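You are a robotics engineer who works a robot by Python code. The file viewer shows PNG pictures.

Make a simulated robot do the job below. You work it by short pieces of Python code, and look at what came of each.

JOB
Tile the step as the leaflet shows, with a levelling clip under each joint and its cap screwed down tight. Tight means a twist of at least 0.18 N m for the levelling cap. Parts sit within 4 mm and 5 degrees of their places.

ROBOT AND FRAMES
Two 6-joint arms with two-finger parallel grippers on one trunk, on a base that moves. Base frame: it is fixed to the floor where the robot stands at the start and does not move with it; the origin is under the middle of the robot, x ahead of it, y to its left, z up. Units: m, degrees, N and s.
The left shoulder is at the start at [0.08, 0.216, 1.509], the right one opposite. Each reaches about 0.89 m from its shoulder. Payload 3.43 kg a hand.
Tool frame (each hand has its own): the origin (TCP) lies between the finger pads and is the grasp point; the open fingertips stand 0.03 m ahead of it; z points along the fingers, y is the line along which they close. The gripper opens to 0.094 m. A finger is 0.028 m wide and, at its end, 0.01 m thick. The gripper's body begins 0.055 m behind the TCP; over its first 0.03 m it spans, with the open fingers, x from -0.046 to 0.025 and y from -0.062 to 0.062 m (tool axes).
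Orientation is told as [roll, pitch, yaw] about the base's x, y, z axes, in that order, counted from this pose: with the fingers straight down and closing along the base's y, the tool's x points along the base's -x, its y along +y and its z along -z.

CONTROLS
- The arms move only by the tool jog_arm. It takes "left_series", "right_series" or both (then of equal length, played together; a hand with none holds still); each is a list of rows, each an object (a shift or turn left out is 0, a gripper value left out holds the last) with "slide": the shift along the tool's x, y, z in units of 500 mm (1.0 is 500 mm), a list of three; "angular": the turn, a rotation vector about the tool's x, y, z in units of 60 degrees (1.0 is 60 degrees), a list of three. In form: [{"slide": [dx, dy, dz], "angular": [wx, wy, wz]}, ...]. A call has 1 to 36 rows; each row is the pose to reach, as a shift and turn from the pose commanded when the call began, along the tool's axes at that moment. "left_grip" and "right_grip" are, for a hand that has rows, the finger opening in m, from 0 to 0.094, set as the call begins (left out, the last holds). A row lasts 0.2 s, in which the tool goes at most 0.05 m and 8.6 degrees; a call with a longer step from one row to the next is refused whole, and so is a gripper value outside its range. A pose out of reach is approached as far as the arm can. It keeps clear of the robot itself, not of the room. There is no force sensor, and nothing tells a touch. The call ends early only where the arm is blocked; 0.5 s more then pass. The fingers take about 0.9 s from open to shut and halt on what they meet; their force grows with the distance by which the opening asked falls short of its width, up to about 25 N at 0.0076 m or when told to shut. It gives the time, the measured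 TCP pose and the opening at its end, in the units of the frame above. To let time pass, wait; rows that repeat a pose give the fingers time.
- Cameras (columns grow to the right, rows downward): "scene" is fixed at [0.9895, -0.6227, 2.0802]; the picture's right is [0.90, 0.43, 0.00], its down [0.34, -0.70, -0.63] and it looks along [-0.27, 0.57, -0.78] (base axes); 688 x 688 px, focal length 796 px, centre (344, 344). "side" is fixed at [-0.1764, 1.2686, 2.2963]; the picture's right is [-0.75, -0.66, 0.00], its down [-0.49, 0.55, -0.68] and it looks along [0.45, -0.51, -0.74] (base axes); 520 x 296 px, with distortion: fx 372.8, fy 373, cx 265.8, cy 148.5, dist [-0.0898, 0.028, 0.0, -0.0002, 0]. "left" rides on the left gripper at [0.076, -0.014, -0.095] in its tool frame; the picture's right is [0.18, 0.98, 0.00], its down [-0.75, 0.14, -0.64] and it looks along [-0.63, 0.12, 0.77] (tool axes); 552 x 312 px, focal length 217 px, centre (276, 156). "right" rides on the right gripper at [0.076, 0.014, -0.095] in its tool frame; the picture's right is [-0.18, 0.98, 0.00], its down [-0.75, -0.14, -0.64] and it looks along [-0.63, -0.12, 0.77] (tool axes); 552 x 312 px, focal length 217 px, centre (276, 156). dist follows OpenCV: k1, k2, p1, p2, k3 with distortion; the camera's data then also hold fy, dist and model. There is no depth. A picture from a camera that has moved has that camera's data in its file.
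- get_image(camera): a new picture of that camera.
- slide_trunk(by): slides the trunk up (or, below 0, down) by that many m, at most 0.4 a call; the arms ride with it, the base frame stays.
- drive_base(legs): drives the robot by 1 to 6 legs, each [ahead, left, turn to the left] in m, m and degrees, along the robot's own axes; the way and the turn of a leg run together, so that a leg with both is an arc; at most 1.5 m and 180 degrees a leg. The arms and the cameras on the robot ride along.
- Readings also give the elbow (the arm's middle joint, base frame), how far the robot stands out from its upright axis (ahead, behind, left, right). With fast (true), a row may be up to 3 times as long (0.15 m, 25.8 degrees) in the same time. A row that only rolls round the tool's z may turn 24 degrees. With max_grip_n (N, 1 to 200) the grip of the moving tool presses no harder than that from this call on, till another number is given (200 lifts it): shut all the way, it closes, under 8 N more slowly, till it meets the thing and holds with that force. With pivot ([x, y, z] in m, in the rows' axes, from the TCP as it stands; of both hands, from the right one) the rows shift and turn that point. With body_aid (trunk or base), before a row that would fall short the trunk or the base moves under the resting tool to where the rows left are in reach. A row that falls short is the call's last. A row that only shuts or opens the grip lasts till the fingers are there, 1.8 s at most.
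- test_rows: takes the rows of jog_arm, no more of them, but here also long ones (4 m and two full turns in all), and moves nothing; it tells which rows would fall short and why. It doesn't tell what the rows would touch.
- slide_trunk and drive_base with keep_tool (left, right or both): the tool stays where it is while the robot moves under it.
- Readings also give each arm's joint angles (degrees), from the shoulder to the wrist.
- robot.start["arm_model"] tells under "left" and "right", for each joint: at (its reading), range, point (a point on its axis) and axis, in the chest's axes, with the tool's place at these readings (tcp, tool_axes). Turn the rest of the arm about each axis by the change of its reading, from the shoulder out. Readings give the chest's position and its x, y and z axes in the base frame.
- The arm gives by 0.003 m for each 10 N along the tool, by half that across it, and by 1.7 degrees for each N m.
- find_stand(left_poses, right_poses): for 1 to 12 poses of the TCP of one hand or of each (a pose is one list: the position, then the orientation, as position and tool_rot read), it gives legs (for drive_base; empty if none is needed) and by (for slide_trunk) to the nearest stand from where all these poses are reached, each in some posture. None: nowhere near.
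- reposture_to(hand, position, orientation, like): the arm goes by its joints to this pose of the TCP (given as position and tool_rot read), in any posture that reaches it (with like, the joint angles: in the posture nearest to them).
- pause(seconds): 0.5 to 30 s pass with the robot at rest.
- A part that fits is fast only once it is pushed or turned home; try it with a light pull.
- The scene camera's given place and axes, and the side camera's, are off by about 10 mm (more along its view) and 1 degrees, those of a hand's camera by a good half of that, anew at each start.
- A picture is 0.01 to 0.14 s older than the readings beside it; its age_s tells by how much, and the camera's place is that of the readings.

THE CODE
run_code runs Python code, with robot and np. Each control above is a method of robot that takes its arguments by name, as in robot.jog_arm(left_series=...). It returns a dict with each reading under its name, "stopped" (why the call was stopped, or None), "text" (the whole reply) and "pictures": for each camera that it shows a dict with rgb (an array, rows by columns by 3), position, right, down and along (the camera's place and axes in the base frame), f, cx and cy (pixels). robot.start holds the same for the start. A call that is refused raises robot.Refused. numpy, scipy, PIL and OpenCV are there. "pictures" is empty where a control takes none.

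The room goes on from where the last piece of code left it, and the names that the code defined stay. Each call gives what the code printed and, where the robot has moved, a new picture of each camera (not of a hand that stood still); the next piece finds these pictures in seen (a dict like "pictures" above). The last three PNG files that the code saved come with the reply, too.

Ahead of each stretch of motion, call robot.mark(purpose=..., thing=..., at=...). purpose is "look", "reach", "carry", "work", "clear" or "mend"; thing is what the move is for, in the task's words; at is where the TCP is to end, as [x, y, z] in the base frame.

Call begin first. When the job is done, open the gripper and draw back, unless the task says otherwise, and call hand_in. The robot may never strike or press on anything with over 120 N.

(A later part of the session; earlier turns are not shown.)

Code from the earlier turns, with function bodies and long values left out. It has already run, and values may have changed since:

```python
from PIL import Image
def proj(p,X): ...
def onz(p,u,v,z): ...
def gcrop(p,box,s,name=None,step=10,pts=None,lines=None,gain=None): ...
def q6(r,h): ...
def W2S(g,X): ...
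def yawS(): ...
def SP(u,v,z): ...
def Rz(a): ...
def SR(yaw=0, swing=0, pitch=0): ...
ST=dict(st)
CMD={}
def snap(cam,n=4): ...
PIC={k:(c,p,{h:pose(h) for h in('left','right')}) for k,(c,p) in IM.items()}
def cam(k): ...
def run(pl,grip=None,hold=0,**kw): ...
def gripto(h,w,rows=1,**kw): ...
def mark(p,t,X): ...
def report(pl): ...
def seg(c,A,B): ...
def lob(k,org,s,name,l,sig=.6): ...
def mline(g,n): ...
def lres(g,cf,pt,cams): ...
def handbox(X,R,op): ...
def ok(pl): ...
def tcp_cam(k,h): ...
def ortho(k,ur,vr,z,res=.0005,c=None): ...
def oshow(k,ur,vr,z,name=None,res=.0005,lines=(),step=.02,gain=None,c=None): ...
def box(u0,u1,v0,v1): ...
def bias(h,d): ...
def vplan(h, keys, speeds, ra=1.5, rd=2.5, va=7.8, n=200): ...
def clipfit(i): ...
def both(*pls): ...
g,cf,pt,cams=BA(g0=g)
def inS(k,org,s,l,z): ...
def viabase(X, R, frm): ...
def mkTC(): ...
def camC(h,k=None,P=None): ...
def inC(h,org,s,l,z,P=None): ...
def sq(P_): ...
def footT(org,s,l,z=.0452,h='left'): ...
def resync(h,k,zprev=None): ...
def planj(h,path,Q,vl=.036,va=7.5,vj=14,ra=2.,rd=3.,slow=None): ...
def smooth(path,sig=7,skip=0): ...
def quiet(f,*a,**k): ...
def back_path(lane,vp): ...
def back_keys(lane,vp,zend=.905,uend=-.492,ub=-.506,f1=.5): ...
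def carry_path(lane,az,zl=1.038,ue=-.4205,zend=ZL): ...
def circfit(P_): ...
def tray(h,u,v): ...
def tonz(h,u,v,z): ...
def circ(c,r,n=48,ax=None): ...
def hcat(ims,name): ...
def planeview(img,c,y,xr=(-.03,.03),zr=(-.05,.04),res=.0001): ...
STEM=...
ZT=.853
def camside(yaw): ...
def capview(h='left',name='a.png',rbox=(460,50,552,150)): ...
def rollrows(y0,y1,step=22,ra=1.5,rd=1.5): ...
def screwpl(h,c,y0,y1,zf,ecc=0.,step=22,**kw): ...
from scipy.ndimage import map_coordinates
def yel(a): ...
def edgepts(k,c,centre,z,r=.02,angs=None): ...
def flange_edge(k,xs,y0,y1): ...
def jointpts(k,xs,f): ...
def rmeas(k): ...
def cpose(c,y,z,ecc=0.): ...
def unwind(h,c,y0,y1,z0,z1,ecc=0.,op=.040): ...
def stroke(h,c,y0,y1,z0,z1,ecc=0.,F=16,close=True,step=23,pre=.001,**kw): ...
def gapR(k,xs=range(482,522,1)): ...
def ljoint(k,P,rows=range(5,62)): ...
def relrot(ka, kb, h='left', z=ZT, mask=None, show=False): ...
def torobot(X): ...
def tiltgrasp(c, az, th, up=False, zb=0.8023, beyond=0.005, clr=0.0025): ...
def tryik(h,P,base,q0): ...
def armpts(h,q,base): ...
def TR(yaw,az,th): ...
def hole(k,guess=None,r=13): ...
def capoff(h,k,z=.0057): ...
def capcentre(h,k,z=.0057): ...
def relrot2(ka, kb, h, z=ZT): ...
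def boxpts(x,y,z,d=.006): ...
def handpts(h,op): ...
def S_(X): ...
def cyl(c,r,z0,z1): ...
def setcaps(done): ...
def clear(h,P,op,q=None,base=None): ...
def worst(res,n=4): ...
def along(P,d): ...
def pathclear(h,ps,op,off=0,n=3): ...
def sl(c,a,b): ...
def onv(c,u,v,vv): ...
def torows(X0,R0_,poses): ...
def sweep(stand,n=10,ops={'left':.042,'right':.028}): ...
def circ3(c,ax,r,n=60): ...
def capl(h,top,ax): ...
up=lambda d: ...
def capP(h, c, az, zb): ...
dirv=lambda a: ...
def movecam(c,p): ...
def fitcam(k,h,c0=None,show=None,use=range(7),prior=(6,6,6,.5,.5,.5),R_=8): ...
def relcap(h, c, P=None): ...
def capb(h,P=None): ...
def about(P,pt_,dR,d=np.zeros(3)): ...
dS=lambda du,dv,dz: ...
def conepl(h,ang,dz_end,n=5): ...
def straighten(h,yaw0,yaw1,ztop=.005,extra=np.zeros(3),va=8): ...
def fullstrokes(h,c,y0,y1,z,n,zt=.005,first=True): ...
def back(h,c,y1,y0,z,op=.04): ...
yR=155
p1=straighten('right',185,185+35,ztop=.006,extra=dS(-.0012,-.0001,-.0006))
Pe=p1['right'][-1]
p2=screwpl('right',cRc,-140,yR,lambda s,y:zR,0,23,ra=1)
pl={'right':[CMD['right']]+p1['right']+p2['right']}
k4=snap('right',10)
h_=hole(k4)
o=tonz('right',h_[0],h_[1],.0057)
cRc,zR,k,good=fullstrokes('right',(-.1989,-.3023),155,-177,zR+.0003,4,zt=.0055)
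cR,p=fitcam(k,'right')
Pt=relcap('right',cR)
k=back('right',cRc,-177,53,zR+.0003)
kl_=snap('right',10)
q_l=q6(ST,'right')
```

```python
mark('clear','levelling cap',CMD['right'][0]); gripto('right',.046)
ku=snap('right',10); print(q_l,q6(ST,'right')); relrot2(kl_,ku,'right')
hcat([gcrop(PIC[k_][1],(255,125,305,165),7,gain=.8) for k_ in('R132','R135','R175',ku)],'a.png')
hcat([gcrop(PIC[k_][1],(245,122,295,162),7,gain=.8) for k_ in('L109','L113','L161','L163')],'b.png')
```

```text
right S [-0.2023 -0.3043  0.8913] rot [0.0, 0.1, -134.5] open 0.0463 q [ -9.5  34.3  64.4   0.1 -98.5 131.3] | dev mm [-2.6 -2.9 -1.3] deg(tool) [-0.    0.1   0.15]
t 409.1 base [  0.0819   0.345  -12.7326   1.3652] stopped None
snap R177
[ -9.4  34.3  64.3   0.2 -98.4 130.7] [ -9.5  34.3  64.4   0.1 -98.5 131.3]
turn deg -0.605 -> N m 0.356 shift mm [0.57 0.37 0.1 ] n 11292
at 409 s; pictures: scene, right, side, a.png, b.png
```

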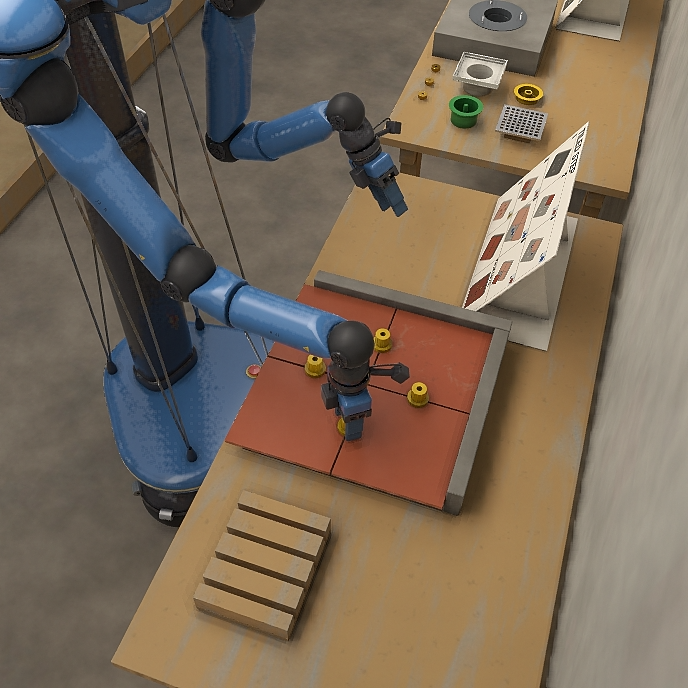

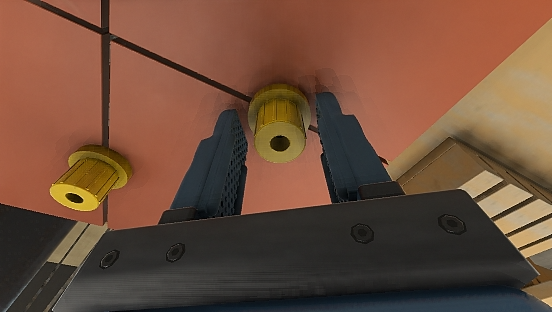

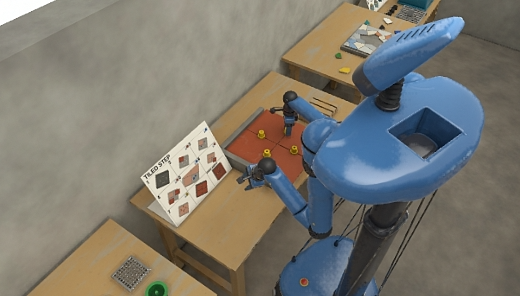

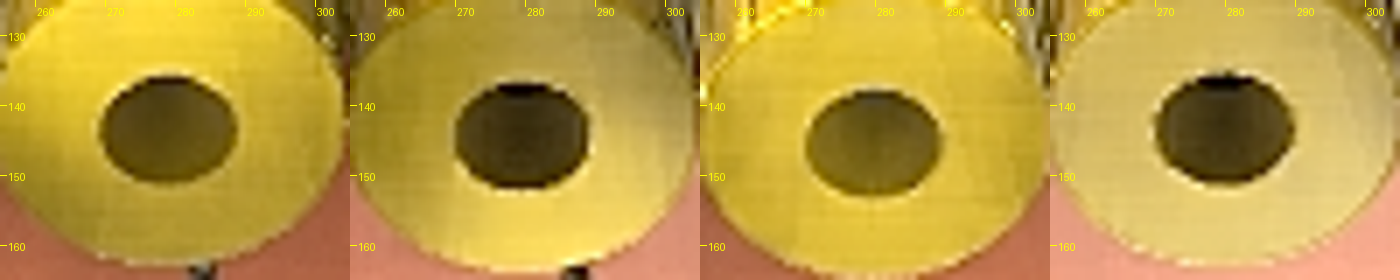

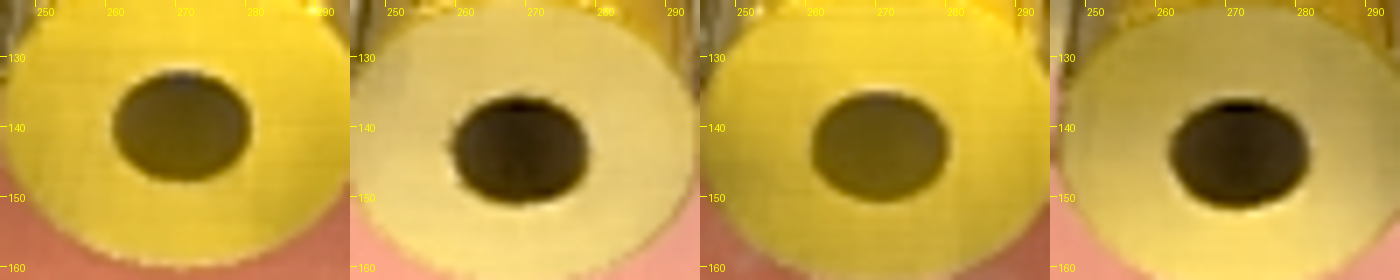

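```python
XR=W2S(g,CMD['right'][0])
pl=vplan('right',[(SP(XR[0],XR[1],.92),SR(-141)),(SP(XR[0]-.012,XR[1]-.012,.95),TR(-138,-10,6)),(SP(-.37,-.47,1.0),TR(-120,-35,28))],[.022,.03,.042])
pathclear('right',pl['right'],.08,0,2)
if ok(pl):
    mark('clear','levelling cap',pl['right'][-1][0]); run(pl,{'right':.08})
    ksf=snap('scene',16); kdf=snap('side',8)
    T4=[box(-.2,0,-.2,0),box(-.2,0,-.403,-.203),box(-.403,-.203,-.2,0),box(-.403,-.203,-.403,-.203)]
    a=oshow('sc78',(-.43,.02),(-.43,.02),ZT,res=.0006,lines=[box(-.403,0,-.403,0)])
    b_=oshow(ksf,(-.43,.02),(-.43,.02),ZT,res=.0006,lines=[box(-.403,0,-.403,0)])
    hcat([a,b_],'a.png')
    gcrop(PIC[ksf][1],(210,255,530,530),4,'b.png',step=0)
```

```text
err 0.0 maxstep [ 5.  5. 11.  2.  3.  8.] min [ -10.    9.   65.   -5. -107.   85.] max [  15.   35.  119.    0. -100.  131.]
[-0.2   -0.301  0.9  ] [ -10.   35.   65.    0. -100.  131.] fing/floor 17, fing/caps 34
[-0.2   -0.301  0.921] [ -10.   35.   68.    0. -103.  131.] fing/caps 37, fing/floor 37
[-0.209 -0.31   0.946] [  -9.   32.   79.    0. -105.  127.] fing/caps 52, fing/floor 59
[-0.232 -0.334  0.967] [  -7.   27.   90.   -2. -107.  120.] fing/caps 69, fing/floor 75
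[-0.26  -0.361  0.981] [  -4.   22.   99.   -4. -107.  112.] fing/floor 86, fing/caps 99
[-0.289 -0.39   0.991] [   0.   18.  107.   -5. -107.  105.] fing/floor 93, fing/caps 134
[-0.318 -0.419  0.997] [   5.   15.  112.   -4. -105.   97.] fing/floor 97, body/floor 171
[-0.346 -0.447  0.999] [  10.   11.  117.   -2. -103.   90.] fing/floor 116, body/floor 169
[-0.364 -0.464  1.   ] [  14.   10.  119.   -0. -101.   86.] fing/floor 148, body/floor 172
[-0.37 -0.47  1.  ] [  15.    9.  119.    0. -100.   85.] fing/floor 147, body/floor 208
right S [-0.3718 -0.4737  0.9967] rot [27.8, -2.3, -112.9] open 0.0807 q [  16.     9.2  119.     0.7 -100.3   83.9] | dev mm [-1.8 -3.7 -3.3] deg(tool) [ 0.11  0.05 -0.01]
t 411.5 base [  0.0816   0.3452 -12.7271   1.3652] stopped None
snap sc178
snap sd179
at 411 s; pictures: scene, right, side, a.png, b.png
```

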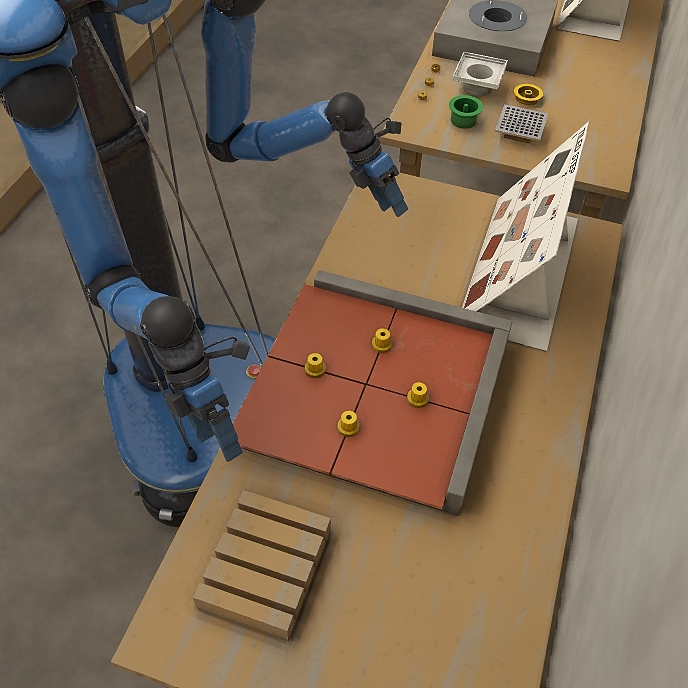

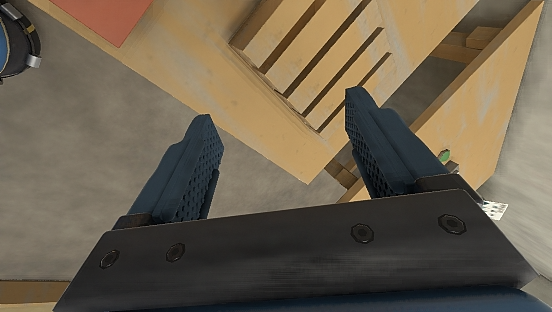

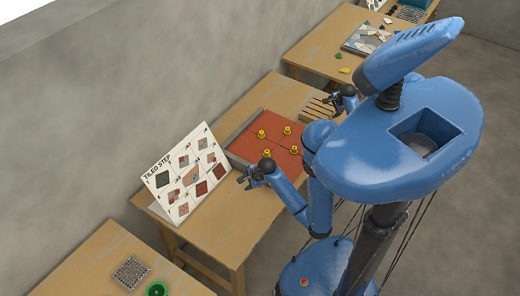

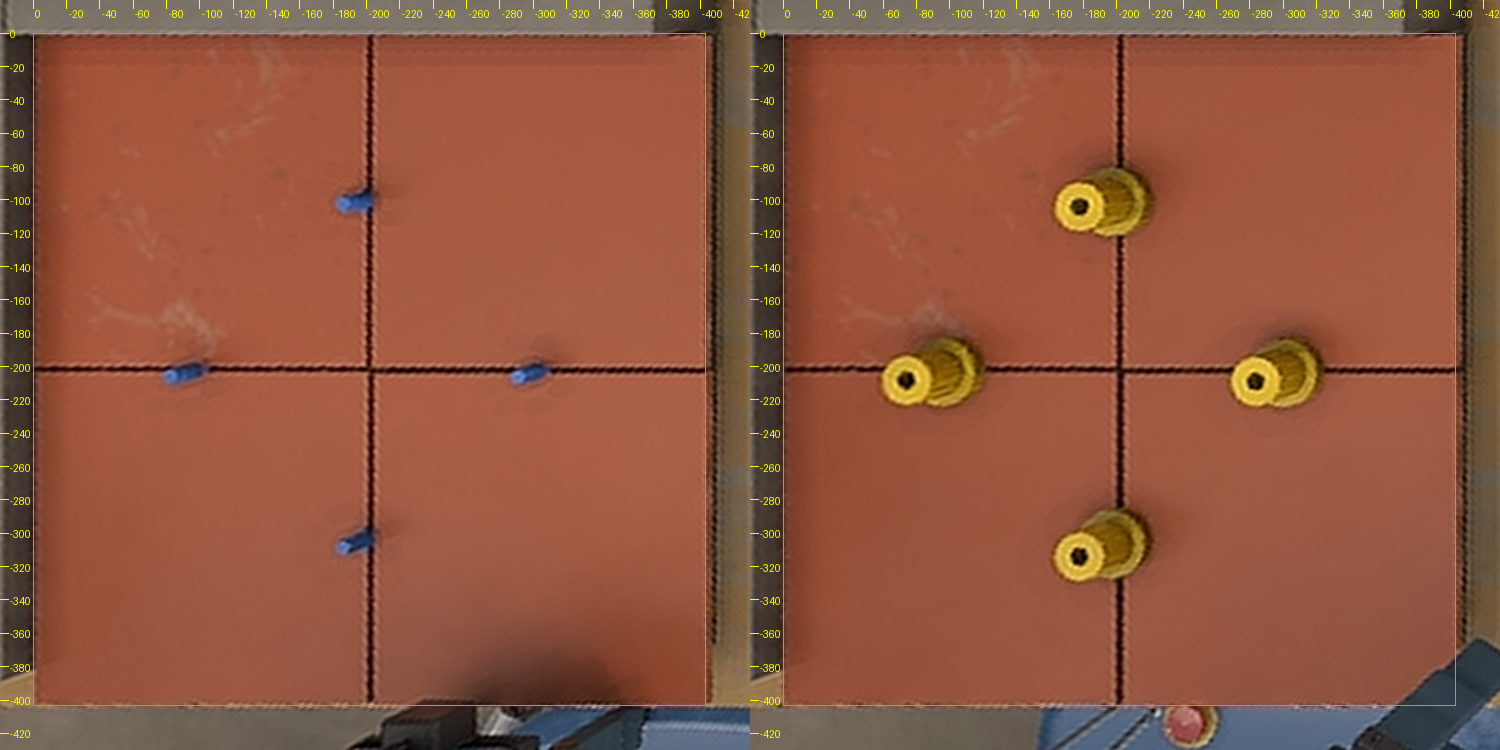

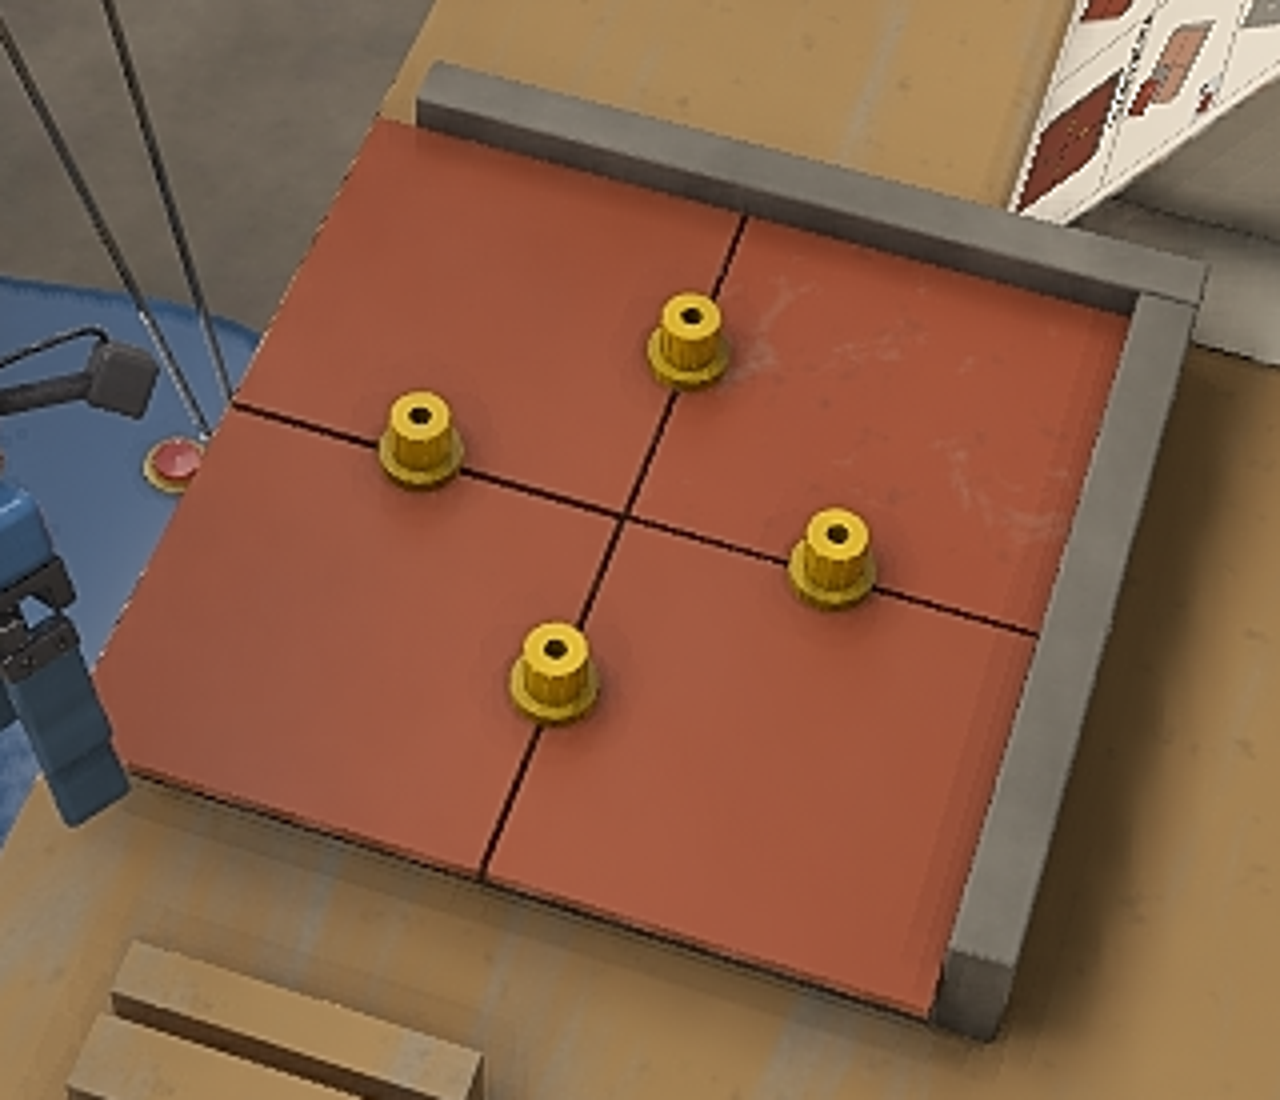

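```python
def jprof(k,axis,rng):
    c=cam(k); a=PIC[k][1]['rgb'].astype(float)[...,0]; s=np.arange(-.212,-.191,.0002); acc=[]
    for t in np.linspace(*rng,60):
        P_=np.array([SP(x,t,ZT) if axis=='u' else SP(t,x,ZT) for x in s]); uv=proj(c,P_)-.5
        acc.append(map_coordinates(a,[uv[:,1],uv[:,0]],order=1))
    v=np.mean(acc,0); bg=(v[:10].mean()+v[-10:].mean())/2; w=np.clip(bg-v,0,None)
    return round((w*s).sum()/w.sum()*1000,1),round((bg-v).sum()*.2/bg,2)
for n,ax,r in(('L outer','u',(-.05,-.01)),('L inner','u',(-.19,-.13)),('R inner','u',(-.26,-.21)),('R outer','u',(-.395,-.335)),('F outer','v',(-.07,-.01)),('F inner','v',(-.19,-.135)),('N inner','v',(-.275,-.21)),('N outer','v',(-.395,-.345))):
    print(n,jprof('sc78',ax,r),jprof(ksf,ax,r))
c=cam(ksf); a=PIC[ksf][1]['rgb'].astype(float); I=a[...,0]+a[...,1]
for s_ in 'NFLR':
    p=proj(c,SP(*STEM[s_],.8865)); x0,y0=int(p[0]),int(p[1]); w=I[y0-3:y0+4,x0-3:x0+4]; w=np.clip(np.percentile(w,70)*.75-w,0,None); yy,xx=np.mgrid[-3:4,-3:4]
    print(s_,W2S(g,onz(c,x0+.5+(w*xx).sum()/w.sum(),y0+.5+(w*yy).sum()/w.sum(),.8865)).round(4),STEM[s_])
s0=robot.start['pictures']['scene']['rgb'] if 'scene' in robot.start.get('pictures',{}) else PIC['sc0'][1]['rgb']
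hcat([Image.fromarray(s0),Image.fromarray(PIC[ksf][1]['rgb'])],'a.png')
```

```text
L outer (-201.6, 1.75) (-201.9, 2.01)
L inner (-201.7, 1.94) (-201.7, 2.14)
R inner (-202.3, 2.47) (-202.5, 2.26)
R outer (-202.3, 2.31) (-202.4, 2.29)
F outer (-202.1, 1.93) (-202.3, 2.1)
F inner (-201.7, 1.84) (-202.0, 2.11)
N inner (-202.6, 1.93) (-202.1, 2.75)
N outer (-202.5, 2.08) (-201.9, 2.62)
N [-0.3045 -0.2015  0.8865] [-0.302  -0.2018]
F [-0.1005 -0.202   0.8865] [-0.1005 -0.2013]
L [-0.2019 -0.1007  0.8865] [-0.2012 -0.0998]
R [-0.2027 -0.3045  0.8865] [-0.2015 -0.3045]
at 411 s; pictures: a.png
```

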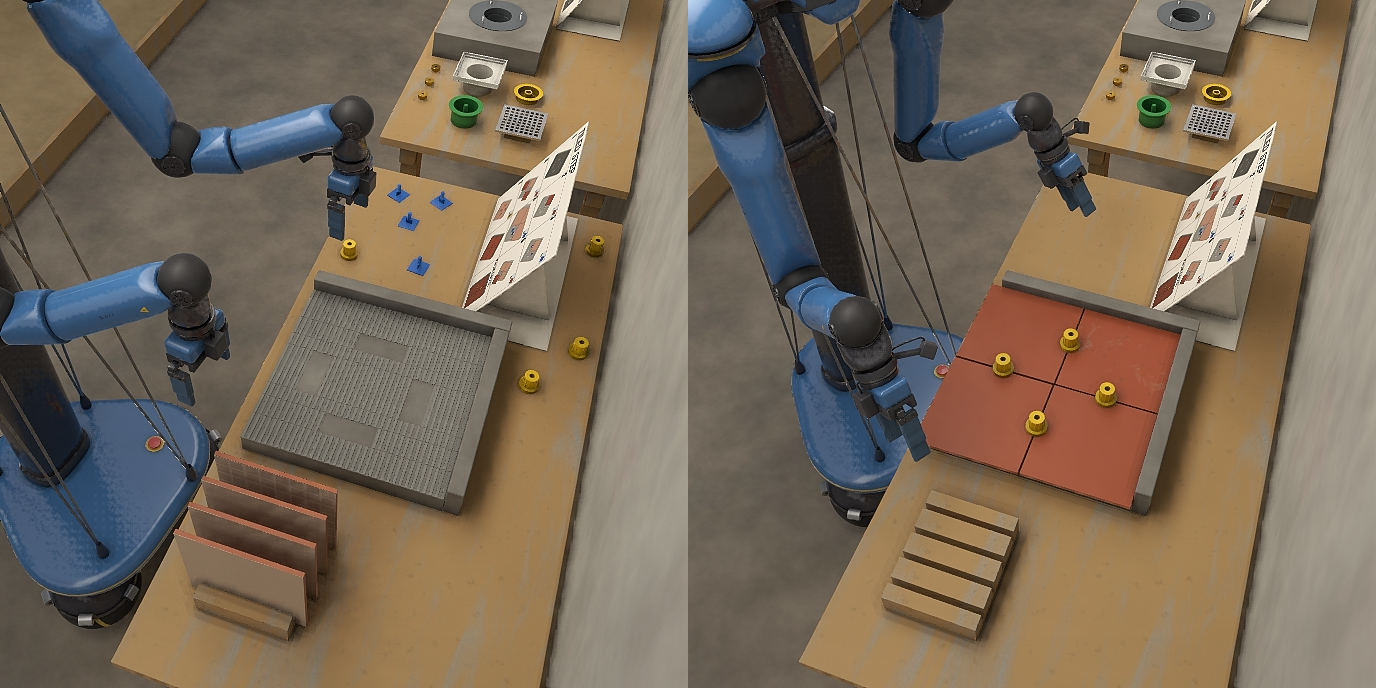

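Request:
hand_in()

```text
Handed in.
```

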